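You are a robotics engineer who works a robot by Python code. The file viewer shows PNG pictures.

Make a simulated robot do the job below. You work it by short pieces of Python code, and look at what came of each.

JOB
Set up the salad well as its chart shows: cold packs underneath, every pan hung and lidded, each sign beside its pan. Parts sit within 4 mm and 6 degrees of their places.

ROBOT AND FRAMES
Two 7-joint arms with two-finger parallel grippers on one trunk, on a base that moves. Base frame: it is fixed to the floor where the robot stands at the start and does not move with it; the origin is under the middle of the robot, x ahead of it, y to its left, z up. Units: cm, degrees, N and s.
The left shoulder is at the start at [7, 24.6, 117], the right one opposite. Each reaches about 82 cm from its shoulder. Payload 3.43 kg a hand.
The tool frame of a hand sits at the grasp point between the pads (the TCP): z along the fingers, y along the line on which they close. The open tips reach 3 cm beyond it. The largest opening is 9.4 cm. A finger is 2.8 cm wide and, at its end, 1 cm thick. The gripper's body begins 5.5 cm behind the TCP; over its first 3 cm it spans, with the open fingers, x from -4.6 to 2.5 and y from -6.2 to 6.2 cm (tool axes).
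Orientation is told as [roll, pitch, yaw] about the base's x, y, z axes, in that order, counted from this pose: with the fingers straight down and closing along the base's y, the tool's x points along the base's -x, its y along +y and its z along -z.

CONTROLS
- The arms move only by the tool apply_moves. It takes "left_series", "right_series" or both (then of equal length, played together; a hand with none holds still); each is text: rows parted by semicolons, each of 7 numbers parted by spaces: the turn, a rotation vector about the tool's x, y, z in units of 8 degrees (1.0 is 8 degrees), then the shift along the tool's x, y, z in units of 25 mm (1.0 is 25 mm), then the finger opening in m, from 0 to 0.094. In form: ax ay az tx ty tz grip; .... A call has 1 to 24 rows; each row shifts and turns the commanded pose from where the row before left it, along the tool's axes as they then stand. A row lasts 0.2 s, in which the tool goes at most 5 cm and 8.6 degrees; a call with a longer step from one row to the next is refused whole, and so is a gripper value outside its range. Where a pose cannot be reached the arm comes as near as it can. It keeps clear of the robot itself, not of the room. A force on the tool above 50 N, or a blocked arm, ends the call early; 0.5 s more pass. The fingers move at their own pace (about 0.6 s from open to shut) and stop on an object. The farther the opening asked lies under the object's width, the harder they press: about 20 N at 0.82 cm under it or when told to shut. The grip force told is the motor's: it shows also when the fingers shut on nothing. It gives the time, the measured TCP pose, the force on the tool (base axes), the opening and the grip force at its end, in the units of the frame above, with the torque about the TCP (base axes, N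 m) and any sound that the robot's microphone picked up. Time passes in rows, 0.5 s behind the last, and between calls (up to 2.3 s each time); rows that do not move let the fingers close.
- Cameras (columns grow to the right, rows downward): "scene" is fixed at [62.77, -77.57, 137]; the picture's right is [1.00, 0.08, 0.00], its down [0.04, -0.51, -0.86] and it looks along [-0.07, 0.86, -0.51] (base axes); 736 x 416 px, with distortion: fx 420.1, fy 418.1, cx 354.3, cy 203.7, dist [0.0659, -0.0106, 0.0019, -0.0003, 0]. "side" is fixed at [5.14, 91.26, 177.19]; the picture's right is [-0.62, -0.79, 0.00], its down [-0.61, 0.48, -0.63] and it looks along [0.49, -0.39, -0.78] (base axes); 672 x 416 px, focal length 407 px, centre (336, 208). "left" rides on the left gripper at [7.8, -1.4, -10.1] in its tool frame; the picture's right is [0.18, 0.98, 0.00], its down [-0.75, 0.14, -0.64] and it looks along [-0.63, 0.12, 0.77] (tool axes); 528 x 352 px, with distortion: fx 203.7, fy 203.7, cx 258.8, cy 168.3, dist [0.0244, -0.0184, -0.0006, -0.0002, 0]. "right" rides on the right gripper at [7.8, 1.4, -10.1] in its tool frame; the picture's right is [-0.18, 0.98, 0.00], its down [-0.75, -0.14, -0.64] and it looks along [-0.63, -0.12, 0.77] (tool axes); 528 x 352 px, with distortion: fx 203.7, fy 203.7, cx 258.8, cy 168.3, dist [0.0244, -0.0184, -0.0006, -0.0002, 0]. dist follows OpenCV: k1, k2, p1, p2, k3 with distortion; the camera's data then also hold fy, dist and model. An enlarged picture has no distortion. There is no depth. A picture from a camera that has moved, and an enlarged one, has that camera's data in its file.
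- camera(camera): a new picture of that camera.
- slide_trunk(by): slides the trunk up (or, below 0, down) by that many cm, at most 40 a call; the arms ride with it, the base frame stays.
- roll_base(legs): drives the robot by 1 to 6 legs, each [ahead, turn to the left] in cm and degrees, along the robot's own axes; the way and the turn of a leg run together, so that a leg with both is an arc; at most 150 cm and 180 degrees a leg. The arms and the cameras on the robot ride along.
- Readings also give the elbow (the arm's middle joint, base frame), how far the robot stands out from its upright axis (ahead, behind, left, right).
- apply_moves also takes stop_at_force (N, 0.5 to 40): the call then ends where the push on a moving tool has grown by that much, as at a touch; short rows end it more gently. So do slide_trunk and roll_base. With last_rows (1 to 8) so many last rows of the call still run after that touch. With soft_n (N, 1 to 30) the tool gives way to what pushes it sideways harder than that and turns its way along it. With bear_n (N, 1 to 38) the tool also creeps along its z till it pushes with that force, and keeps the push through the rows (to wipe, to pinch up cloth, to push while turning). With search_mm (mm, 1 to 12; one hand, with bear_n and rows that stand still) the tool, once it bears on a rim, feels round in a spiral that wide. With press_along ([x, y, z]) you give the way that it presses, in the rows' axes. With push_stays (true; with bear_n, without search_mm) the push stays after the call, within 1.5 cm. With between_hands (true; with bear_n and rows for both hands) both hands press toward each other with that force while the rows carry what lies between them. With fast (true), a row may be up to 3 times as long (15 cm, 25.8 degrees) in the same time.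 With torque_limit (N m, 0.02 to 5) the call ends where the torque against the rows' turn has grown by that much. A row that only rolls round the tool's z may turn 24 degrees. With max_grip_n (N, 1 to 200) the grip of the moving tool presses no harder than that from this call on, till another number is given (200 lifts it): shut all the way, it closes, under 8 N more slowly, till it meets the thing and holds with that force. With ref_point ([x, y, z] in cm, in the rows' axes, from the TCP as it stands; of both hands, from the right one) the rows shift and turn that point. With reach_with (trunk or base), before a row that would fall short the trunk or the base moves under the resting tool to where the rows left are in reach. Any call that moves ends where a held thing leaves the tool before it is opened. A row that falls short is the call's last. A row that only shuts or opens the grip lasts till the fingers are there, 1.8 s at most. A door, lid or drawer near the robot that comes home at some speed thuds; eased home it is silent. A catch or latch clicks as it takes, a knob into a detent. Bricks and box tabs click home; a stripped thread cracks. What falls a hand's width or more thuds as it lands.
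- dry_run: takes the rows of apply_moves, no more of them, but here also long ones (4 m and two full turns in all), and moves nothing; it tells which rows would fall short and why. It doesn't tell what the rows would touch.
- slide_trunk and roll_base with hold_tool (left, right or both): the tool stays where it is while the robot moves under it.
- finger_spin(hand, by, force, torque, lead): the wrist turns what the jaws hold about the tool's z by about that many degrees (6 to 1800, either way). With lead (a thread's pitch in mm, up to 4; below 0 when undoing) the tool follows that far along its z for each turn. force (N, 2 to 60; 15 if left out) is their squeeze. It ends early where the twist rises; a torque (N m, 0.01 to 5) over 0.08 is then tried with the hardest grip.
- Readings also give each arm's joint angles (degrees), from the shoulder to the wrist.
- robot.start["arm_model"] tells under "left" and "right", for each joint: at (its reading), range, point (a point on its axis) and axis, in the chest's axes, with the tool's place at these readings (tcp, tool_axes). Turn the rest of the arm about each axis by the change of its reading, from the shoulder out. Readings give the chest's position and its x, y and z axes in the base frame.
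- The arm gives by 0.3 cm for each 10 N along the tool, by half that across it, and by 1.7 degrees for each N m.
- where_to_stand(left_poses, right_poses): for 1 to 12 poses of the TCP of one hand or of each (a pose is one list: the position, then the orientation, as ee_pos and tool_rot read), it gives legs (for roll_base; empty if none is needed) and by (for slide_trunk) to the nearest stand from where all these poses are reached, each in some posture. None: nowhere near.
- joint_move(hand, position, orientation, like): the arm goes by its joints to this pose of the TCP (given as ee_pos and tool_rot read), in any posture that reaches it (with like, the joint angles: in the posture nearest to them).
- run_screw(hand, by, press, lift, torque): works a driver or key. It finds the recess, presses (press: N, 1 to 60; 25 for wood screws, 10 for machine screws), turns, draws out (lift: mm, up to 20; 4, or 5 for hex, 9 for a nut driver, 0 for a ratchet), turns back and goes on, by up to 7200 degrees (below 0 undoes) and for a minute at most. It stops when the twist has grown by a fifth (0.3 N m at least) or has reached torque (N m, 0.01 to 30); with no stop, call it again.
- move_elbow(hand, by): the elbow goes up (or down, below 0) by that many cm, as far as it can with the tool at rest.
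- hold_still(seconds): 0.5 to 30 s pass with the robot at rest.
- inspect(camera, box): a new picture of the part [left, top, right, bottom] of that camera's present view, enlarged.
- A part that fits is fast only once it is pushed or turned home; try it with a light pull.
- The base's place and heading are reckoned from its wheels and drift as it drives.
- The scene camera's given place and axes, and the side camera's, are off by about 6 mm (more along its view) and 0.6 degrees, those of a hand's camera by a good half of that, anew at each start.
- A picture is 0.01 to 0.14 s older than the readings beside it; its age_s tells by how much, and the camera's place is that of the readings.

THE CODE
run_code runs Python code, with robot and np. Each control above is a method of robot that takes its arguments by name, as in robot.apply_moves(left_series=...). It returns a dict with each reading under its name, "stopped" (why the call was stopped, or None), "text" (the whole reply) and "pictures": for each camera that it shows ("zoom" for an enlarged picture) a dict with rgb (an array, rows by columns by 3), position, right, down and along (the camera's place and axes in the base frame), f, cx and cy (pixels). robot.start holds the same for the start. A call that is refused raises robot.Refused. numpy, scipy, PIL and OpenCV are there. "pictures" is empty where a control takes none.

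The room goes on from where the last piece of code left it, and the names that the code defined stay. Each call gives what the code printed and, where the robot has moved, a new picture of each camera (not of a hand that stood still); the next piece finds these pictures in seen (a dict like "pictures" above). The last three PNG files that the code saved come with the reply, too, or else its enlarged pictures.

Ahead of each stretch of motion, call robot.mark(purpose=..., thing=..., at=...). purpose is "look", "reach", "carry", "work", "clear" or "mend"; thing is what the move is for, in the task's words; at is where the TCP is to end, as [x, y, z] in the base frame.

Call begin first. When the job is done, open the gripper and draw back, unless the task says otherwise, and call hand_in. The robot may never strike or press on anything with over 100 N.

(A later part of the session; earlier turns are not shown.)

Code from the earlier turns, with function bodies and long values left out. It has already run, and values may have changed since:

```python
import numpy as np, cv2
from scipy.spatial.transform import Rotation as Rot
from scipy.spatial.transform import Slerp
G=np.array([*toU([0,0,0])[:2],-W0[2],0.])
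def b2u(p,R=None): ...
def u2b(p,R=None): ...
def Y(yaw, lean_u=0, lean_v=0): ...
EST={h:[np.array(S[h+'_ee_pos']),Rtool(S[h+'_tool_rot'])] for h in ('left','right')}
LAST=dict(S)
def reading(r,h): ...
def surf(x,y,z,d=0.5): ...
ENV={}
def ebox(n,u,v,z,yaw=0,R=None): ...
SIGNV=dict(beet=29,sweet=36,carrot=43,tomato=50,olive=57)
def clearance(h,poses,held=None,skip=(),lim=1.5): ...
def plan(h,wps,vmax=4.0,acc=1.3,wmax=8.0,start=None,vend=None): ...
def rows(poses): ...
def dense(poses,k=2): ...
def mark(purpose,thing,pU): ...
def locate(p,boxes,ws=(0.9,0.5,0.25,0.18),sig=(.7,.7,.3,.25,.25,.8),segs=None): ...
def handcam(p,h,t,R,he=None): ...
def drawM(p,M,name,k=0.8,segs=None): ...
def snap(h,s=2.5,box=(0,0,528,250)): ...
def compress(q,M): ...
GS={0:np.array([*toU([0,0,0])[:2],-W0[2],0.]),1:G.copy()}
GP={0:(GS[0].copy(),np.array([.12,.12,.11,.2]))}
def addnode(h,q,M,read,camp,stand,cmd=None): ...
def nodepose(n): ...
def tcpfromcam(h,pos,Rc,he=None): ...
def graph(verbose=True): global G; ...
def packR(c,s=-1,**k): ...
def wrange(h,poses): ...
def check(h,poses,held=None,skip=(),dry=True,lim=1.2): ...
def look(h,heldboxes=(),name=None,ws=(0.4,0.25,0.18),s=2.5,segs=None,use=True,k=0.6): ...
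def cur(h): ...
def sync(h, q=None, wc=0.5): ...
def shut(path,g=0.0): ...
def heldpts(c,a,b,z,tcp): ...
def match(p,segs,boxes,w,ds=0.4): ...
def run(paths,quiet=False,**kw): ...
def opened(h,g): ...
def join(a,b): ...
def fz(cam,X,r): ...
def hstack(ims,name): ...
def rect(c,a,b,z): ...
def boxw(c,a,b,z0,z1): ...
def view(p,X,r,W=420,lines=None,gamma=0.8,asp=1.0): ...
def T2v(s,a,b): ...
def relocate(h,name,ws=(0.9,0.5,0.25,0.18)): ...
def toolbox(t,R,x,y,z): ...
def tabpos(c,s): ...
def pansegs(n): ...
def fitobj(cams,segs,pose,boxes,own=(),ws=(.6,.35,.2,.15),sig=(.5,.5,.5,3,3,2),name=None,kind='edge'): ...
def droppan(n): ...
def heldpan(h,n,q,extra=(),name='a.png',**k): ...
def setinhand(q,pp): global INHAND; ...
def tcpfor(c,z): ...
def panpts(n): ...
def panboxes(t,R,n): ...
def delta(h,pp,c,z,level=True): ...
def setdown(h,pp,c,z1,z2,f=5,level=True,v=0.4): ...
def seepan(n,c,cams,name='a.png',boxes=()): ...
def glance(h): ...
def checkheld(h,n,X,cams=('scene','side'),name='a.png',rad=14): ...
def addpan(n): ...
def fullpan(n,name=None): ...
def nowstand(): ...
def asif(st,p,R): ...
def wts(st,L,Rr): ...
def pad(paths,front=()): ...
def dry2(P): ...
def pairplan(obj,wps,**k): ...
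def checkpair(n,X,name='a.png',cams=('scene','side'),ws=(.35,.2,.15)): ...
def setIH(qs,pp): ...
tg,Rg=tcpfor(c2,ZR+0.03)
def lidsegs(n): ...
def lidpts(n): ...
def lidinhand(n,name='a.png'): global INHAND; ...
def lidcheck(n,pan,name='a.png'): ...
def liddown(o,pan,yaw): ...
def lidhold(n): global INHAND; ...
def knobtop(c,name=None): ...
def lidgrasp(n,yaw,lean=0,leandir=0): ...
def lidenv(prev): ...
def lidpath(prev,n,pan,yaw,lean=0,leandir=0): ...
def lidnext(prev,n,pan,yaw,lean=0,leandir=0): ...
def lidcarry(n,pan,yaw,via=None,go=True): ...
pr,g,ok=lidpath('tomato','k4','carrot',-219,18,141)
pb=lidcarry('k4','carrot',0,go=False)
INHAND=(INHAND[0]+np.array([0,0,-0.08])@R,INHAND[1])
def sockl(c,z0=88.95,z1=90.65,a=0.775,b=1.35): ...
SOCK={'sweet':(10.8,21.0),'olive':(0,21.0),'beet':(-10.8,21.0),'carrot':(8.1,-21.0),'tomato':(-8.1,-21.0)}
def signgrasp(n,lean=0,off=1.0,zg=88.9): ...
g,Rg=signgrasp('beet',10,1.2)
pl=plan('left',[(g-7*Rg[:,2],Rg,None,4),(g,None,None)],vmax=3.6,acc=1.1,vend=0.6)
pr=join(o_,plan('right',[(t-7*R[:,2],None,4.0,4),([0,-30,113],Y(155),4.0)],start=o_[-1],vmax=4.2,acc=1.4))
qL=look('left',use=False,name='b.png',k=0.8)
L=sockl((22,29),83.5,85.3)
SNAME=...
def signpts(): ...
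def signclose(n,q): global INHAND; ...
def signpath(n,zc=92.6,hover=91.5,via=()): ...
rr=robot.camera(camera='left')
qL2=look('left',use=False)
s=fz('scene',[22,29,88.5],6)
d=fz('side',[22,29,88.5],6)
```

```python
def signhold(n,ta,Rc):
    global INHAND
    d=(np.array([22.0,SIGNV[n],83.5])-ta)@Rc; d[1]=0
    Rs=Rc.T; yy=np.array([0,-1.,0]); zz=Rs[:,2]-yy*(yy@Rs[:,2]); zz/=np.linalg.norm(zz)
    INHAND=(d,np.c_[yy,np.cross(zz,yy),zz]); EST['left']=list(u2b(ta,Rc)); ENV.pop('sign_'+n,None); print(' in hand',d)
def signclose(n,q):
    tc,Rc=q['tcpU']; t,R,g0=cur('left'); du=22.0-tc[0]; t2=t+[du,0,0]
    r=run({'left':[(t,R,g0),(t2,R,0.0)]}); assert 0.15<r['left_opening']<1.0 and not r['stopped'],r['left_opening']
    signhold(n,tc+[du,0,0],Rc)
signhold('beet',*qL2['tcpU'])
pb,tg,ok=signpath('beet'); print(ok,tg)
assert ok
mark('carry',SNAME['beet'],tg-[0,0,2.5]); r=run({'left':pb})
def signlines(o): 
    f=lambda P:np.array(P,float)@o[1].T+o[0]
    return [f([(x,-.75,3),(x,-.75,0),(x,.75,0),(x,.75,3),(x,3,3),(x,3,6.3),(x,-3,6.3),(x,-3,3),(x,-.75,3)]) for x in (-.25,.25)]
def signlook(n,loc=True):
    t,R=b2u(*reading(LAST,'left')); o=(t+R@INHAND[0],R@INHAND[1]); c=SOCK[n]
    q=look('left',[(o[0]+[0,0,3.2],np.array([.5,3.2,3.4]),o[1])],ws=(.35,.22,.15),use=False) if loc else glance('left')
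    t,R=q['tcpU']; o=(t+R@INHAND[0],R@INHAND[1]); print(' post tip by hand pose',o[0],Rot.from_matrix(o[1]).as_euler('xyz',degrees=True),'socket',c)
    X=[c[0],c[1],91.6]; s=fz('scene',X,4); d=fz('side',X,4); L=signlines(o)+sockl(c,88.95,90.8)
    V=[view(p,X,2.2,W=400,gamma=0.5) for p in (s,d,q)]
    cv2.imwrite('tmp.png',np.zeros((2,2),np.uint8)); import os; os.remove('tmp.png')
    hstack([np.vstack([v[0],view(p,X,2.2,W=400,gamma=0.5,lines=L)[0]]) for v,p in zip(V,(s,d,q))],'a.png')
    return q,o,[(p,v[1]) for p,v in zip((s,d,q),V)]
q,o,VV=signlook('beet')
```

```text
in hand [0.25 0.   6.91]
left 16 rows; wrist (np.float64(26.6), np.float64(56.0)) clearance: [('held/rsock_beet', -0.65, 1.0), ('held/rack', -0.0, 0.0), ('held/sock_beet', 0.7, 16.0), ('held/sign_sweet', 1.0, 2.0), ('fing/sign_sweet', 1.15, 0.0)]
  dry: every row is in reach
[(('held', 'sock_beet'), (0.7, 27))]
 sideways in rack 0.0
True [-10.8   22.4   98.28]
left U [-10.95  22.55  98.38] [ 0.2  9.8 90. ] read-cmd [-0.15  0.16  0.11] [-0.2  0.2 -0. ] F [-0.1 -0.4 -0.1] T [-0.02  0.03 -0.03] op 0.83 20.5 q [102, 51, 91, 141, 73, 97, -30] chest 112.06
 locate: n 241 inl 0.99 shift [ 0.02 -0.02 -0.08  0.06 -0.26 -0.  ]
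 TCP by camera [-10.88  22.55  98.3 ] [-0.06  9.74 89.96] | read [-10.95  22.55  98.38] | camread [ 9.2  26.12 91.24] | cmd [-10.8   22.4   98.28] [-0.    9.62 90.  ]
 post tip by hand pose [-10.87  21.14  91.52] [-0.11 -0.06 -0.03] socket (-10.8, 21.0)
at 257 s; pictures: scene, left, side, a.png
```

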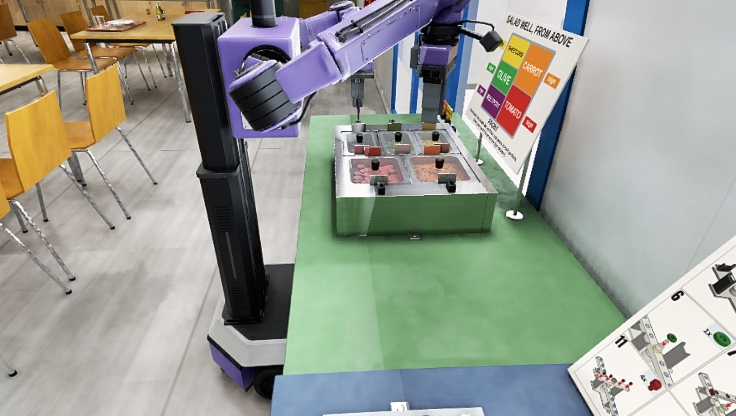

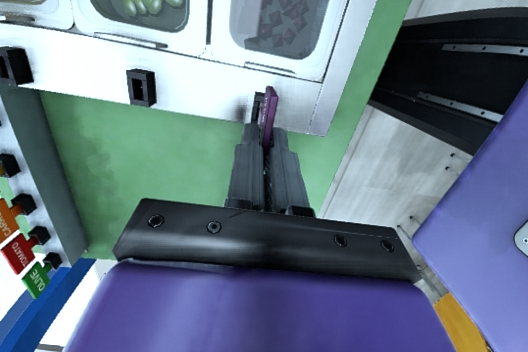

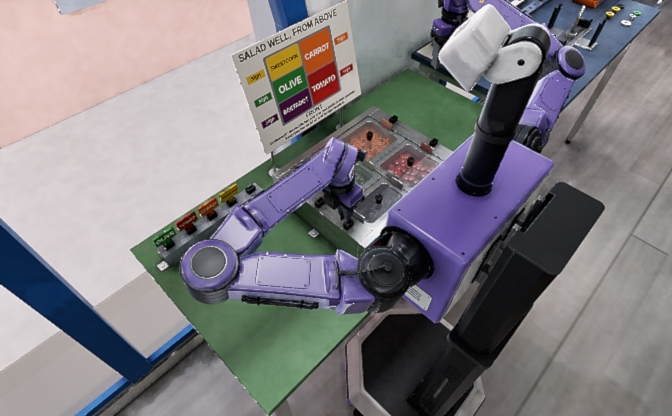

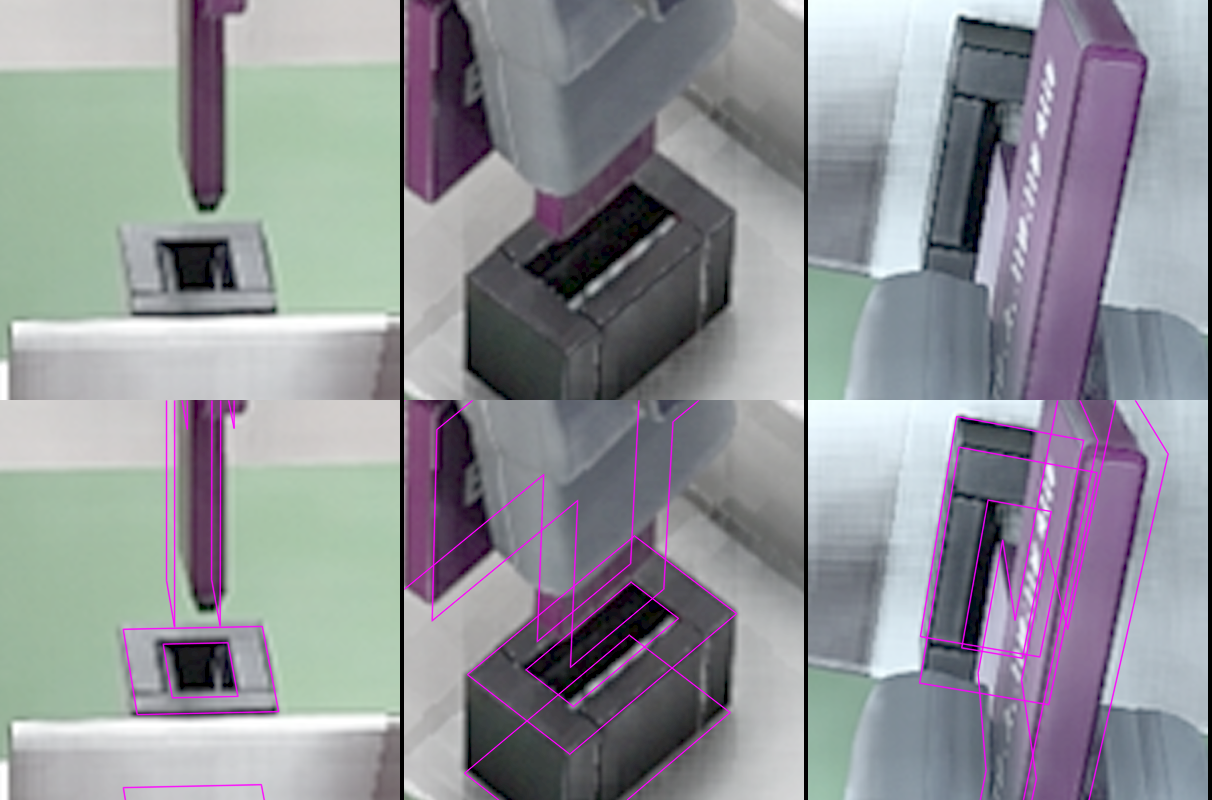

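```python
def signdown(o,n,du=0,dv=0,f=5):
    c=SOCK[n]; t,R,_=cur('left'); d=np.array([c[0]-o[0][0]+du,c[1]-o[0][1]+dv,0]); z0=o[0][2]
    D=o[1].T; tip=t+R@INHAND[0]; t1=tip+d+[0,0,-0.35]+D@(t-tip); t2=t1+[0,0,88.6-(z0-0.35)]
    r=run({'left':plan('left',[(t1,D@R,None,0.08),(t2,None,None)],vmax=0.4,acc=0.3)},stop_at_force=f)
    tr,Rr=b2u(*reading(LAST,'left')); z=(tr+Rr@INHAND[0])[2]; print(' tip z by command %.2f, by reading %.2f'%(z0-(t[2]-cur('left')[0][2]),z)); return z
def signseen(n):
    c=SOCK[n]; X=[c[0],c[1],92]; L=signlines((np.array([c[0],c[1],89.0]),np.eye(3)))
    hstack([view(p,X,4.2,W=450,gamma=0.6,lines=L)[0] for p in (fz('scene',X,5),fz('side',X,5))],'a.png')
z=signdown(o,'beet',du=-0.12,dv=0.0); signseen('beet')
```

```text
left U [-10.78  22.29  95.82] [ 0.1  9.6 90. ] read-cmd [0.07 0.04 0.01] [-0.1  0.  -0. ] F [ 0.3  1.3 -0.4] T [ 0.07 -0.04  0.  ] op 0.83 20.2 q [99, 50, 88, 142, 69, 94, -28] chest 112.05
  | stopped in row 9 (left hand): the force on the tool changed by as much as was asked; the commanded pose now lies on the row's line, as far along as the tool got
 tip z by command 89.06, by reading 89.04
at 259 s; pictures: scene, left, side, a.png
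```

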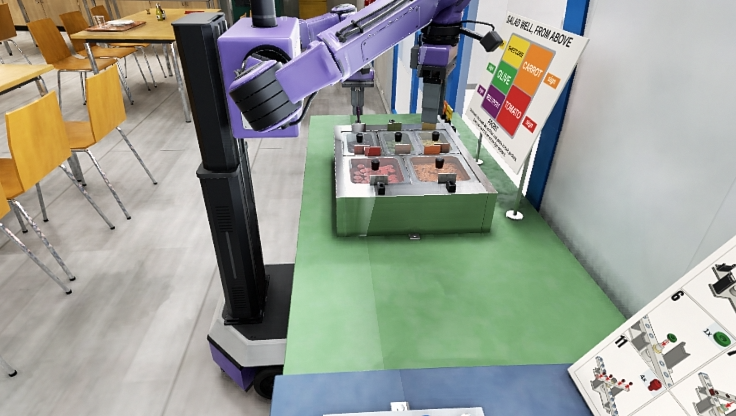

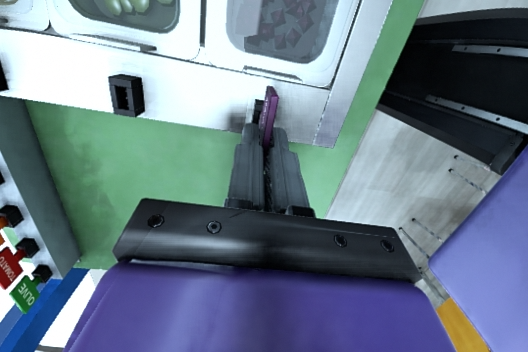

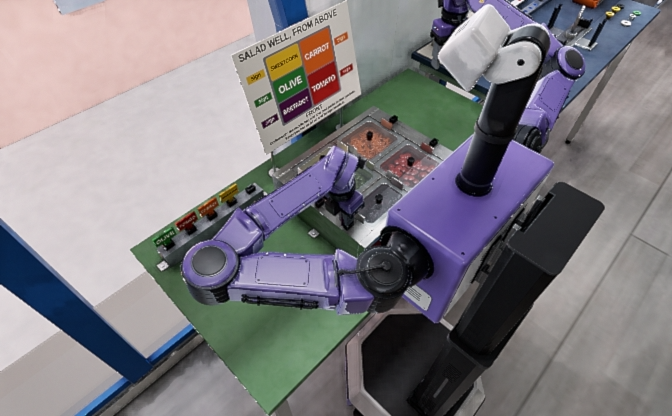

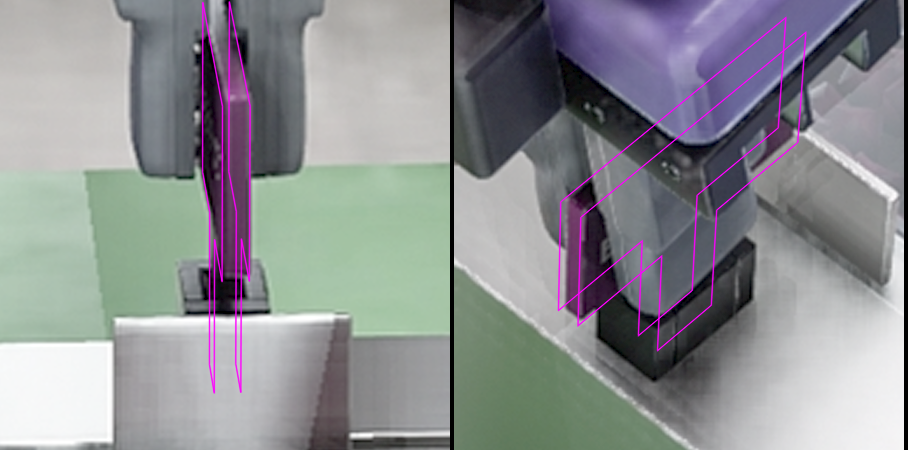

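```python
def signenv(n):
    c=SOCK[n]; ebox('dsign_'+n,(c[0]-.5,c[0]+.5),(c[1]-3.1,c[1]+3.1),(90.8,95.35))
def signnext(prev,n,lean=0,off=0.8,via=(),go=True):
    signenv(prev); sync('left')
    o=opened('left',2.4); t,R,_=o[0]; g,Rg=signgrasp(n,lean,off)
    pl=join(o,plan('left',[(t+[0,0,6.0],None,None,2.8)]+[(v_,Rg,None,8) for v_ in via]+[(g+[0,0,8.0],Rg,None,4.5),(g,None,None)],start=o[-1],vmax=4.6,acc=1.4,vend=0.6))
    ok=check('left',pl); cl=clearance('left',dense(pl)[2:],lim=0.8); print(cl)
    assert ok and len(pl)<=25 and all(d>0.3 for _,(d,i) in cl)
    if not go: return pl
    mark('reach',SNAME[n],g); r=run({'left':pl}); assert not r['stopped']
    q=look('left',use=False); X=[22,SIGNV[n],87.5]; L=sockl((22,SIGNV[n]),83.5,85.3)+signlines((np.array([22,SIGNV[n],83.5]),np.eye(3)))[1:]
    hstack([view(fz('scene',X,6),X,5,W=420,gamma=0.7,lines=L[:3])[0],view(fz('side',X,6),X,5,W=420,gamma=0.7,lines=L)[0],view(q,X,4,W=420,gamma=0.6,lines=L[:3])[0]],'a.png'); return q
qL=signnext('beet','olive')
```

```text
left 20 rows; wrist (np.float64(26.5), np.float64(59.1)) clearance: [('fing/dsign_beet', -0.48, 0.0), ('fing/sign_olive', 0.65, 20.0)]
  dry: every row is in reach
[(('fing', 'sign_olive'), (0.65, 38)), (('fing', 'dsign_beet'), (0.67, 0))]
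left U [22.2  57.91 90.34] [ 0.   0.5 89.9] read-cmd [ 0.2   0.11 -0.06] [-0.5  0.  -0.1] F [-0.6 -0.   0.6] T [-0.02  0.    0.  ] op 2.43 0.0 q [94, 44, 74, 49, 71, 99, -117] chest 112.36
 locate: n 21 inl 1.00 shift [-0.03  0.    0.01  0.    0.01  0.01]
 TCP by camera [22.17 57.91 90.35] [ 0.01  0.5  89.92] | read [22.2  57.91 90.34] | camread [ 9.2  26.12 91.24] | cmd [22.  57.8 90.4] [ 0.  0. 90.]
at 264 s; pictures: scene, left, side, a.png
```

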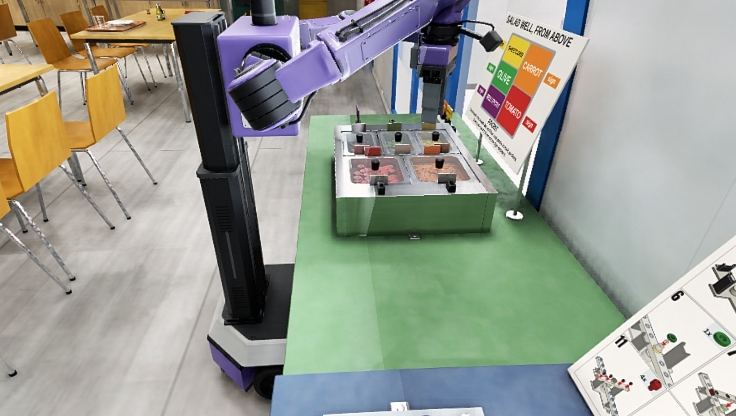

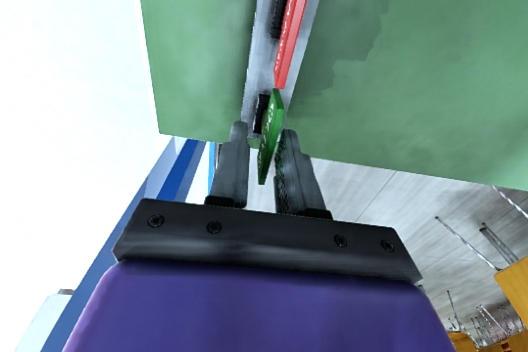

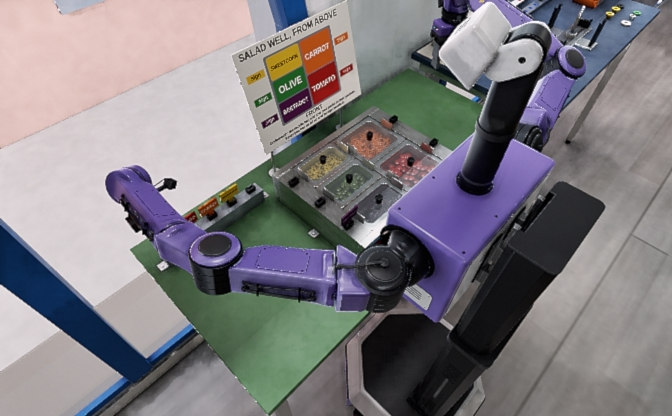

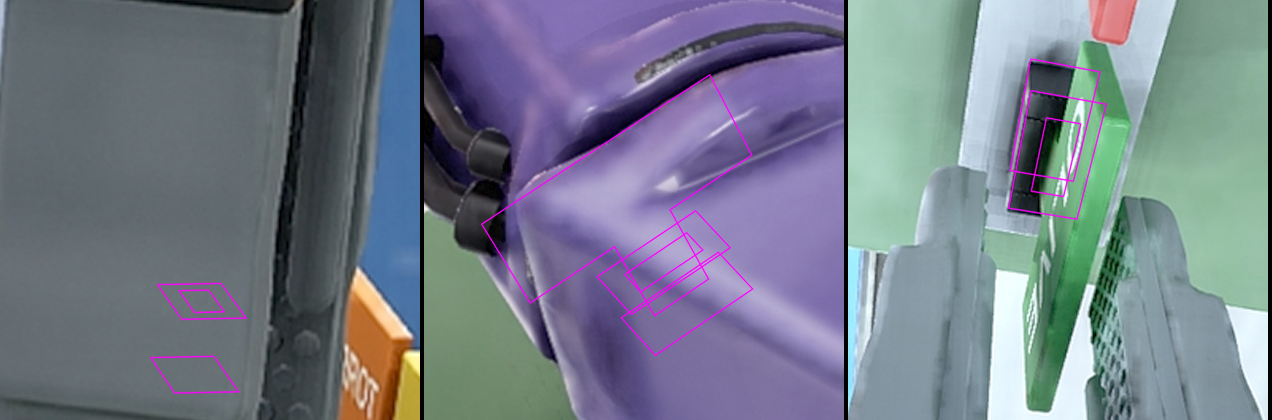

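```python
signclose('olive',qL)
pb,tg,ok=signpath('olive'); print(ok,tg)
assert ok
mark('carry',SNAME['olive'],tg-[0,0,2.5]); r=run({'left':pb})
q,o,VV=signlook('olive')
```

```text
left U [21.97 57.87 90.44] [-0.1  0.5 90. ] read-cmd [0.14 0.07 0.04] [-0.5 -0.1  0. ] F [0.2 0.4 1.8] T [-0.03  0.   -0.01] op 0.39 20.0 q [94, 45, 74, 50, 71, 99, -117] chest 112.37
 in hand [0.85 0.   6.86]
left 18 rows; wrist (np.float64(37.9), np.float64(59.3)) clearance: [('held/rsock_olive', -0.65, 1.0), ('held/rack', -0.0, 0.0), ('held/sock_olive', 0.7, 18.0), ('held/sign_tomato', 1.0, 2.5)]
  dry: every row is in reach
[(('held', 'sock_olive'), (0.7, 31)), (('held', 'sign_tomato'), (1.0, 0))]
 sideways in rack 0.0
True [ 0.   21.91 98.35]
left U [-0.32 21.67 98.21] [ 0.   0.5 89.9] read-cmd [-0.32 -0.24 -0.14] [-0.   0.  -0.1] F [-0.4  0.3 -0.7] T [ 0.   -0.04 -0.02] op 0.4 21.3 q [103, 38, 86, 117, 66, 107, -46] chest 111.97
 locate: n 219 inl 0.84 shift [-0.03 -0.03 -0.18  0.14 -0.24 -0.09]
 TCP by camera [-0.29 21.67 98.04] [-0.24  0.36 89.81] | read [-0.32 21.67 98.21] | camread [ 9.2  26.12 91.24] | cmd [ 0.   21.91 98.35] [ 0.   0.5 90. ]
 post tip by hand pose [-0.26 20.78 91.19] [ 0.14 -0.24 -0.19] socket (0, 21.0)
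at 269 s; pictures: scene, left, side, a.png
```

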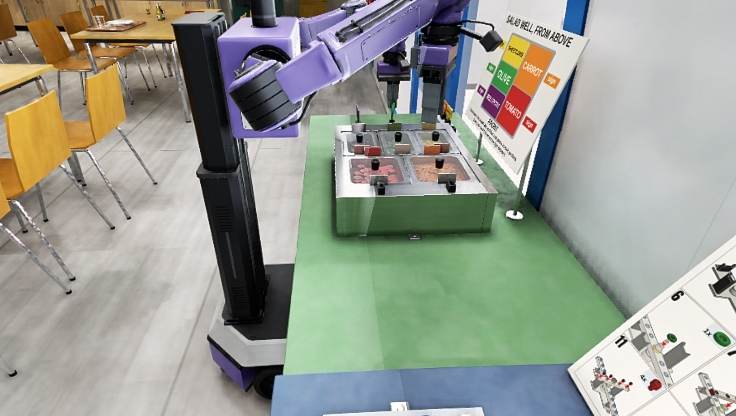

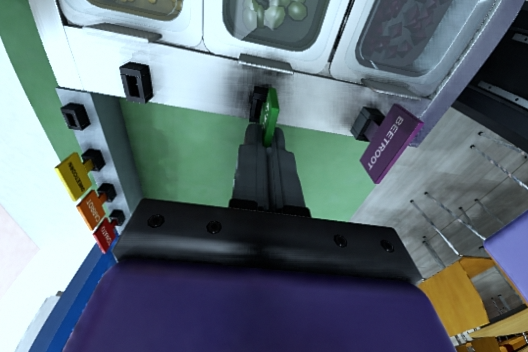

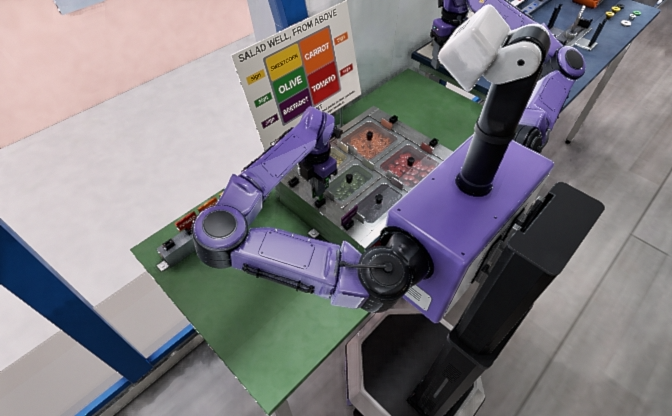

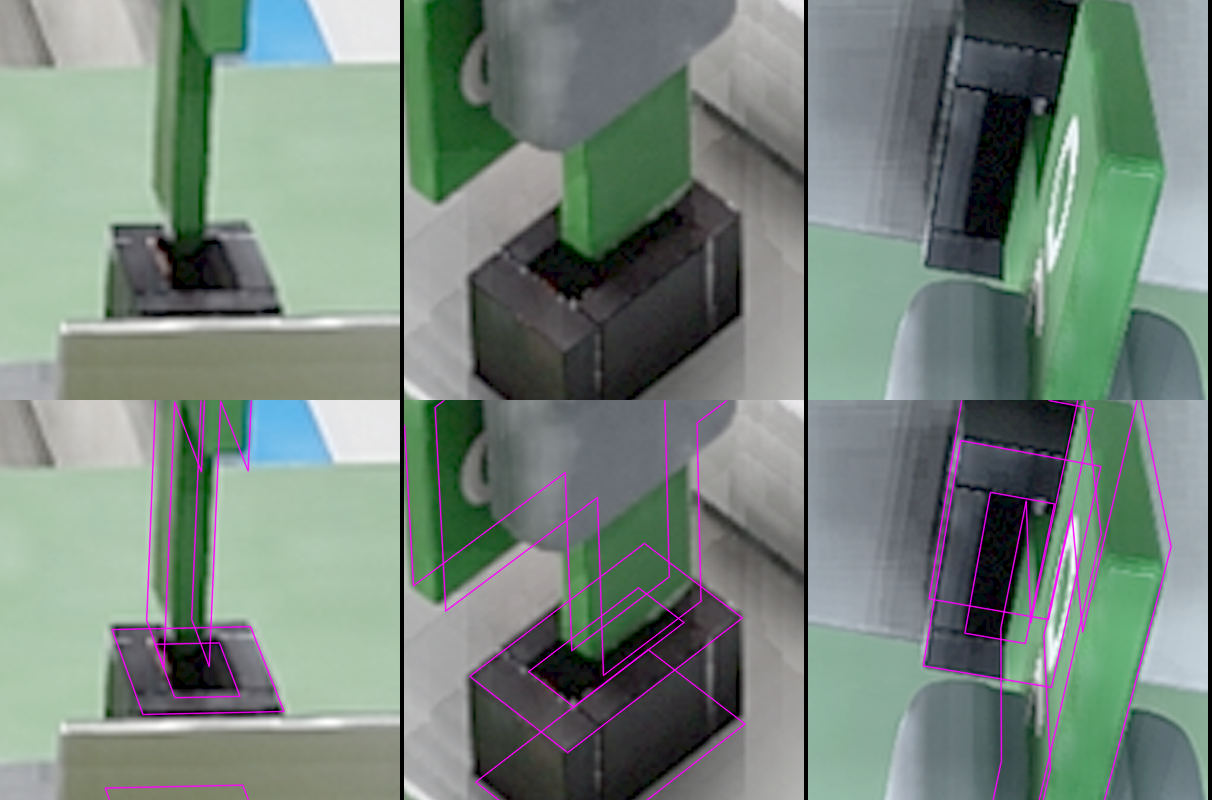

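```python
def signdown(o,n,du=0,dv=0,f=5):
    c=SOCK[n]; t,R,_=cur('left'); d=np.array([c[0]-o[0][0]+du,c[1]-o[0][1]+dv,0]); z0=o[0][2]; dz=max(0.08,z0-91.15)
    D=o[1].T; tip=t+R@INHAND[0]; t1=tip+d+[0,0,-dz]+D@(t-tip); t2=t1+[0,0,88.6-(z0-dz)]
    r=run({'left':plan('left',[(t1,D@R,None,0.08),(t2,None,None)],vmax=0.4,acc=0.3)},stop_at_force=f)
    tr,Rr=b2u(*reading(LAST,'left')); z=(tr+Rr@INHAND[0])[2]; print(' tip z by command %.2f, by reading %.2f'%(z0-(t[2]-cur('left')[0][2]),z)); return z
z=signdown(o,'olive',du=-0.03,dv=-0.05); signseen('olive')
```

```text
left U [-0.09 21.83 96.08] [ 0.1  0.5 89.9] read-cmd [-0.35 -0.27 -0.01] [ 0.1 -0.1 -0.3] F [-0.2 -0.1  0.5] T [-0.01  0.    0.01] op 0.4 19.8 q [101, 38, 85, 117, 65, 105, -45] chest 111.96
  | stopped in row 9 (left hand): the force on the tool changed by as much as was asked; the commanded pose now lies on the row's line, as far along as the tool got
 tip z by command 88.93, by reading 89.23
at 271 s; pictures: scene, left, side, a.png
```

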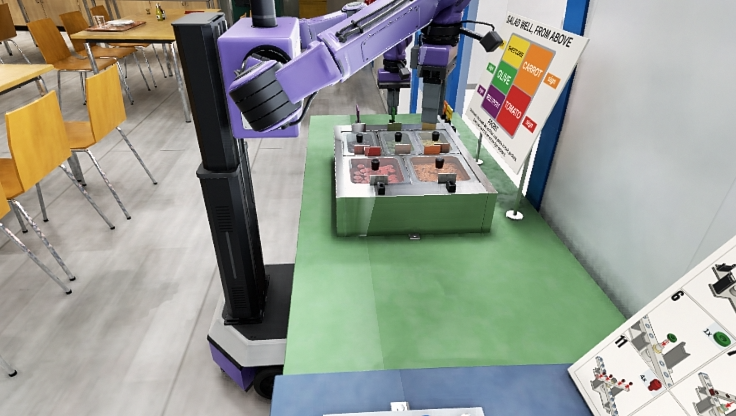

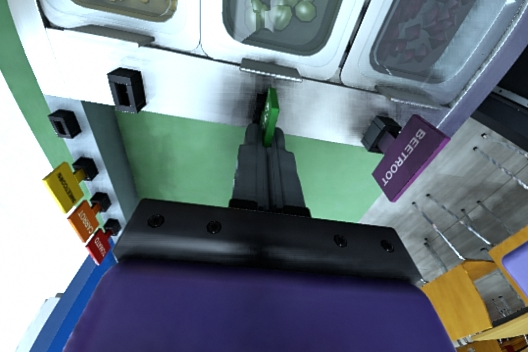

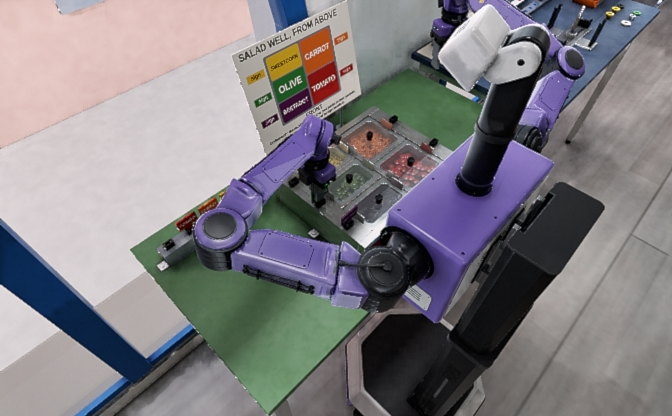

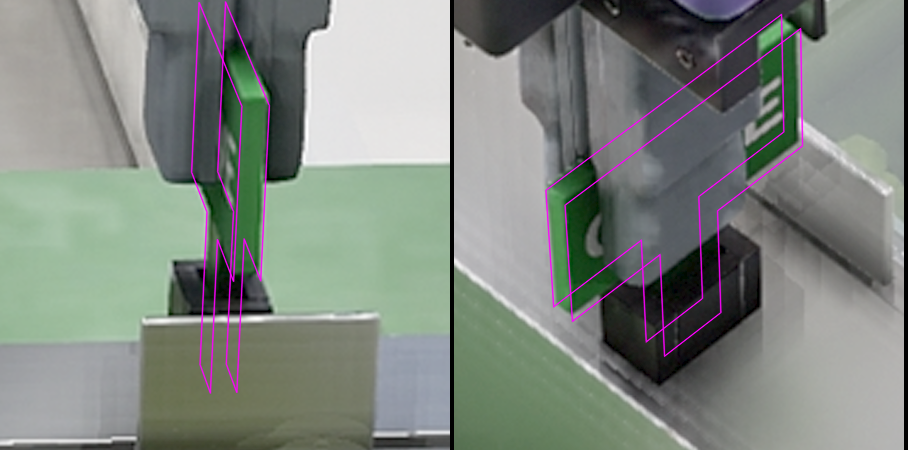

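```python
EST['left']=list(reading(LAST,'left'))
qL=signnext('olive','sweet')
```

```text
left 15 rows; wrist (np.float64(37.6), np.float64(55.8)) clearance: [('fing/dsign_olive', -0.41, 0.0), ('fing/sign_sweet', 0.65, 15.0)]
  dry: every row is in reach
[(('fing', 'dsign_olive'), (0.6, 3)), (('fing', 'sign_sweet'), (0.65, 28))]
left U [22.2  36.94 90.34] [ 0.1  0.  90.4] read-cmd [ 0.2   0.14 -0.06] [-0.   0.1  0.4] F [-0.5 -0.4  0.6] T [-0.05 -0.03 -0.03] op 2.43 0.1 q [95, 32, 76, 64, 68, 99, -89] chest 111.81
 locate: n 31 inl 1.00 shift [ 0.07  0.   -0.02  0.02 -0.01  0.1 ]
 TCP by camera [22.25 36.94 90.33] [ 0.09 -0.02 90.5 ] | read [22.2  36.94 90.34] | camread [ 9.2  26.12 91.24] | cmd [22.  36.8 90.4] [ 0.  0. 90.]
at 275 s; pictures: scene, left, side, a.png
```

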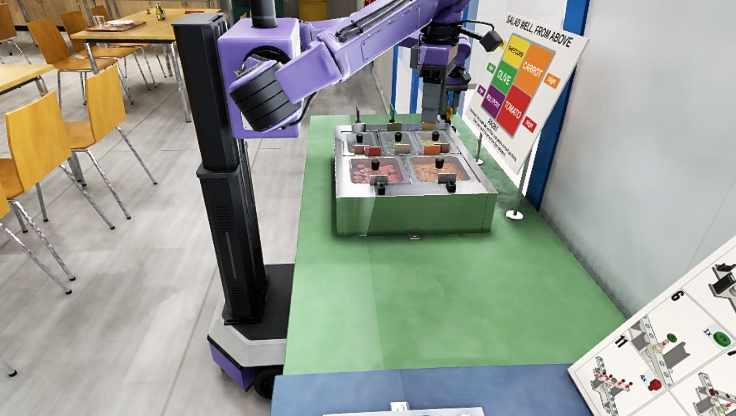

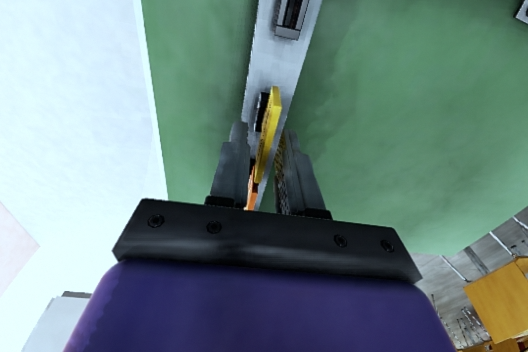

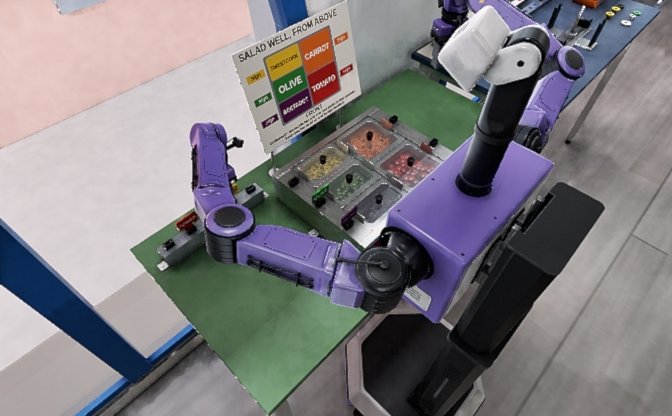

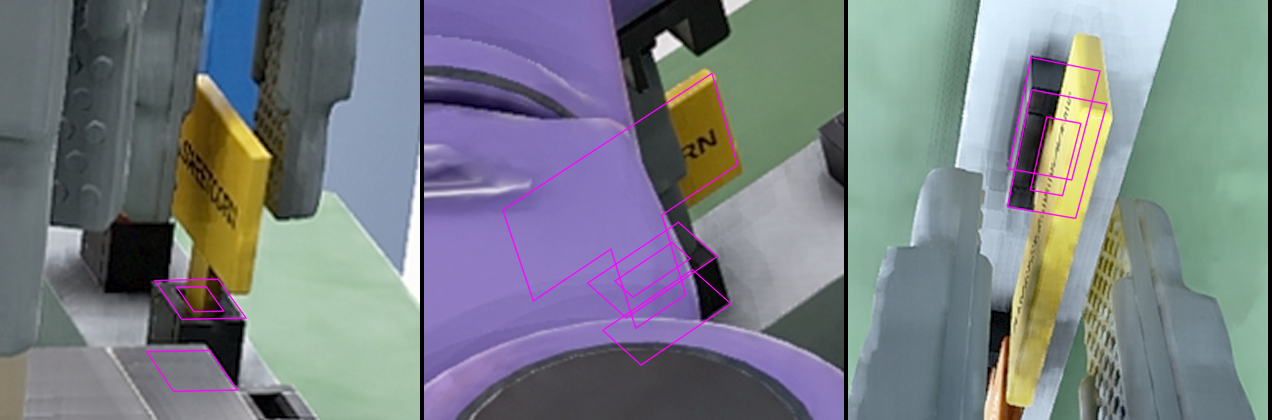

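```python
signclose('sweet',qL)
pb,tg,ok=signpath('sweet',hover=91.65); print(ok,tg)
assert ok
mark('carry',SNAME['sweet'],tg-[0,0,2.65]); r=run({'left':pb})
q,o,VV=signlook('sweet')
```

```text
left U [22.06 37.01 90.36] [ 0.   0.  90.4] read-cmd [ 0.31  0.21 -0.04] [0.  0.  0.4] F [ 0.3 -0.2  1.5] T [ 0.01 -0.06 -0.03] op 0.42 20.2 q [95, 32, 76, 65, 68, 99, -88] chest 111.81
 in hand [0.95 0.   6.83]
left 12 rows; wrist (np.float64(47.9), np.float64(55.9)) clearance: [('held/rsock_sweet', -0.65, 1.0), ('held/rack', -0.0, 0.0), ('held/sock_sweet', 0.85, 12.0), ('held/sign_carrot', 1.0, 2.0)]
  dry: every row is in reach
[(('held', 'sock_sweet'), (0.85, 19))]
 sideways in rack 0.0
True [10.8  21.94 98.48]
left U [10.5  22.05 98.43] [ 0.  0. 90.] read-cmd [-0.3   0.11 -0.05] [-0. -0.  0.] F [ 0.1 -0.3 -0.6] T [-0.01  0.02 -0.01] op 0.4 20.0 q [104, 29, 82, 92, 68, 108, -62] chest 111.68
 locate: n 171 inl 0.90 shift [ 0.05 -0.06 -0.05  0.07 -0.07  0.01]
 TCP by camera [10.57 22.   98.38] [-0.07 -0.07 90.01] | read [10.5  22.05 98.43] | camread [ 9.2  26.12 91.24] | cmd [10.8  21.94 98.48] [ 0.   -0.02 90.  ]
 post tip by hand pose [10.58 21.06 91.56] [ 0.05 -0.07  0.01] socket (10.8, 21.0)
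at 278 s; pictures: scene, left, side, a.png
```

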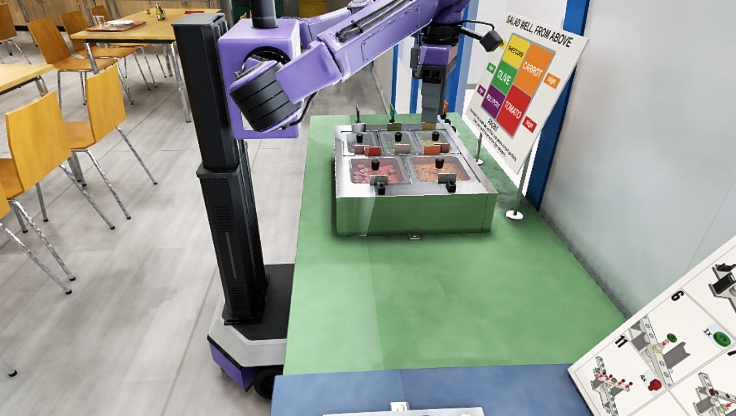

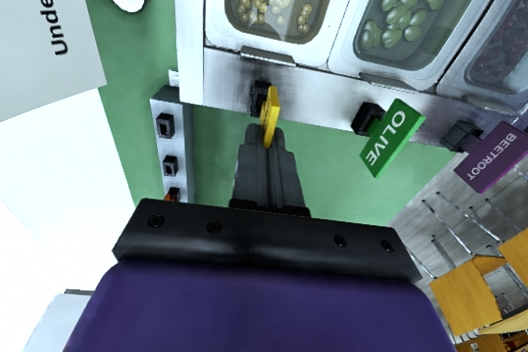

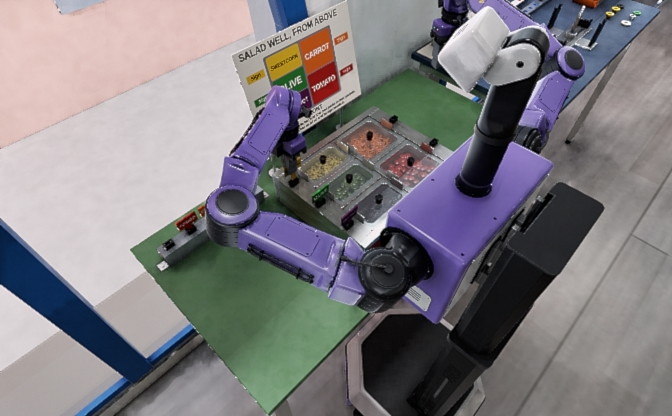

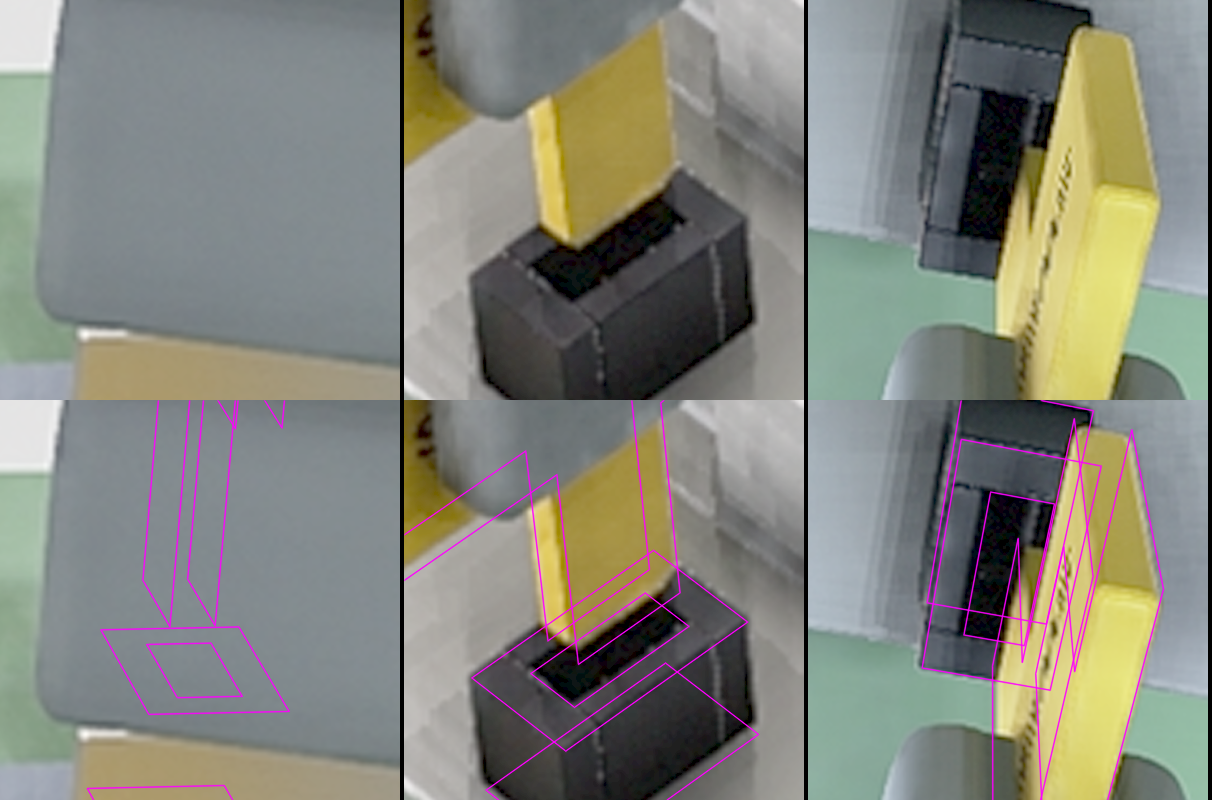

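```python
z=signdown(o,'sweet',du=-0.01,dv=-0.03); signseen('sweet')
print(LAST['text'][-700:]); print(G,GS,GP)
```

```text
left U [10.7  21.97 96.08] [-0.1  0.  90. ] read-cmd [-0.33  0.12  0.01] [ 0.  -0.2  0. ] F [-0.   0.4 -0.2] T [ 0.02 -0.01 -0.01] op 0.4 19.7 q [101, 29, 81, 92, 67, 105, -61] chest 111.67
  | stopped in row 10 (left hand): the force on the tool changed by as much as was asked; the commanded pose now lies on the row's line, as far along as the tool got
 tip z by command 89.15, by reading 89.25
.1, 162.6]
right_force: [-0.4, -1.2, 0.7]
right_ft_torque: [0.02, 0.03, -0.02]
right_opening: 4.01
right_finger_force: 0.1
right_joint angles: [160.2, 81.6, 48.1, 103.9, 41.3, 153.2, -16.6]
right_elbow: [43.73, -14.13, 117.35]
left joints allow a turn about the tool's z of: [110.0, -280.0]
trunk travel left (down, up): [-69.7, 14.3]
robot x, y, heading: [25.46, 36.61, 8.2]
stands out: [57.1, 27.2, 42.8, 59.5]
chest position: [25.32, 36.45, 111.67]
chest axes: [[0.99, 0.1413, 0.0001], [-0.1413, 0.99, 0.0001], [-0.0001, -0.0001, 1.0]]
stopped in row 10 (left hand): the force on the tool changed by as much as was asked; the commanded pose now lies on the row's line, as far along as the tool got
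[-70.4  -19.17  -7.5    0.02] {0: array([-70.28, -19.93,  -7.64,   0.02]), 1: array([-70.43, -19.5 ,  -7.49,   0.01]), 2: array([-70.46, -19.27,  -7.7 ,   0.02]), 3: array([-70.4 , -19.17,  -7.5 ,   0.02])} {0: (array([-70.31, -19.97,  -7.74,   0.  ]), array([0.12, 0.12, 0.11, 0.2 ])), 1: (array([-70.31, -19.97,  -7.74,   0.  ]), array([2. , 2. , 2. , 0.3])), 2: (array([-70.45, -19.45,  -7.52,   0.01]), array([1.5, 1.5, 1.5, 0.3])), 3: (array([-70.46, -19.29,  -7.69,   0.02]), array([1.5, 1.5, 1.5, 0.3]))}
at 281 s; pictures: scene, left, side, a.png
```

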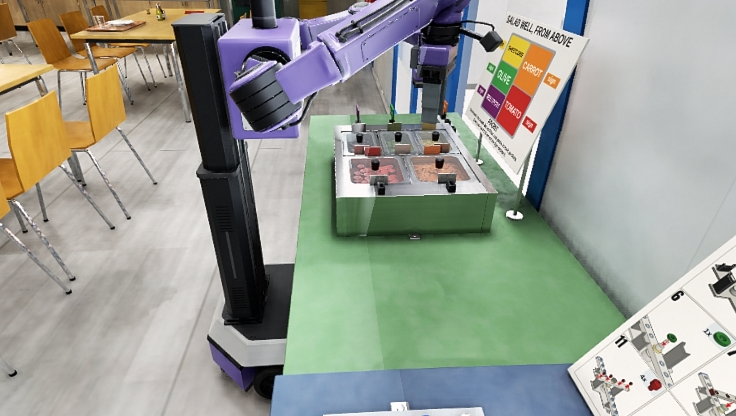

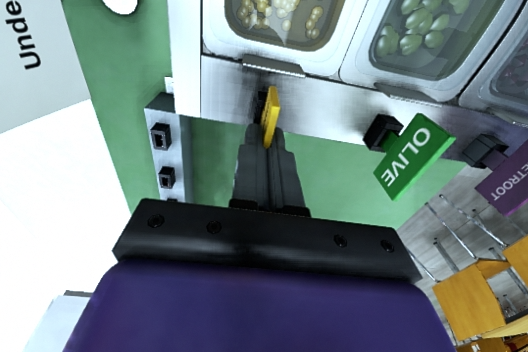

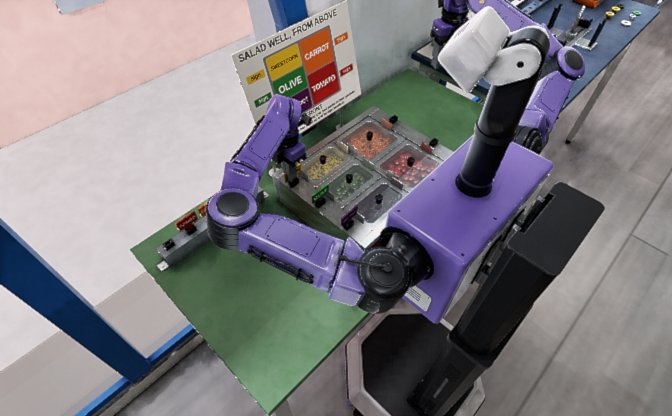

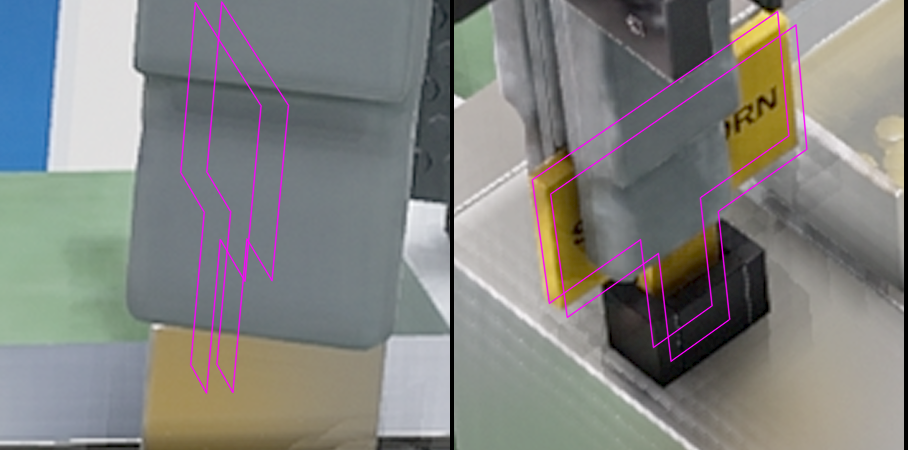

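```python
EST['left']=list(reading(LAST,'left'))
st=nowstand().copy(); st[2]=-26
def line(seq,step=8):
    out=[seq[0]]
    for a,b in zip(seq[:-1],seq[1:]):
        n=max(1,int(np.ceil(np.linalg.norm(b[0]-a[0])/step))); sl=Slerp([0,1],Rot.from_matrix([a[1],b[1]]))
        out+=[(a[0]+(b[0]-a[0])*k/n,sl(k/n).as_matrix(),a[2]) for k in range(1,n+1)]
    return out
R10=Y(90,0,10); t,R,_=cur('left')
A=lambda p,R:(*asif(st,np.array(p,float),R),0.4)
seq=[(t,R,.4),(np.array([10,24,103.8]),R10,.4),A([8.1,-19.7,101],R10),A([8.1,-19.7,95.8],R10),A([8.1,-19.7,102],R10),A([12,25,102],R10),A([22,51.3,98],R10),A([22,51.3,90.4],R10),A([22,51.3,100],R10),A([5,22,104],R10),A([-8.1,-19.7,101],R10),A([-8.1,-19.7,95.8],R10)]
print(wrange('left',line(seq,3)))
print(robot.dry_run(left_series=rows(line(seq,17)))['text'][:600],len(line(seq,17)))
```

```text
(np.float64(31.4), np.float64(59.2))
every row is in reach 20
at 281 s; pictures: scene, side
```

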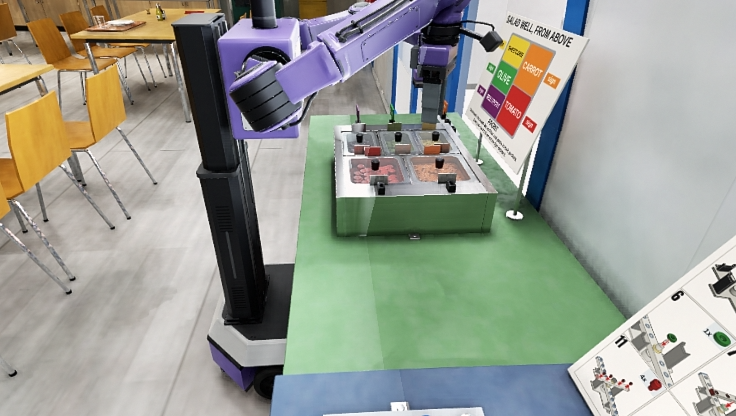

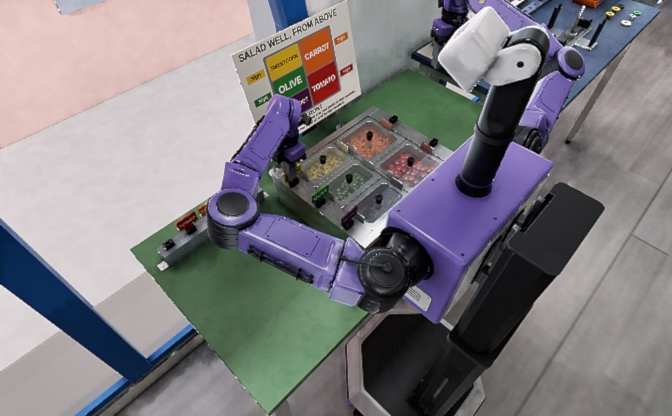

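```python
qL=signnext('sweet','carrot',lean=10,off=1.0)
```

```text
left 15 rows; wrist (np.float64(47.5), np.float64(56.6)) clearance: [('fing/dsign_sweet', -0.4, 0.0), ('fing/sign_carrot', 0.65, 15.0)]
  dry: every row is in reach
[(('fing', 'dsign_sweet'), (0.6, 2)), (('fing', 'sign_carrot'), (0.65, 28))]
left U [22.22 44.25 90.23] [ 0.3  9.7 89.6] read-cmd [ 0.22 -0.01 -0.15] [ 0.3  0.3 -0.4] F [ 0.4 -0.5  0. ] T [ 0.02 -0.   -0.02] op 2.42 0.2 q [94, 41, 77, 61, 78, 96, -102] chest 111.68
 locate: n 25 inl 1.00 shift [-0.01  0.    0.    0.01  0.    0.05]
 TCP by camera [22.2  44.25 90.23] [ 0.3   9.69 89.65] | read [22.22 44.25 90.23] | camread [ 9.2  26.12 91.24] | cmd [22.   44.26 90.38] [ 0. 10. 90.]
at 284 s; pictures: scene, left, side, a.png
```

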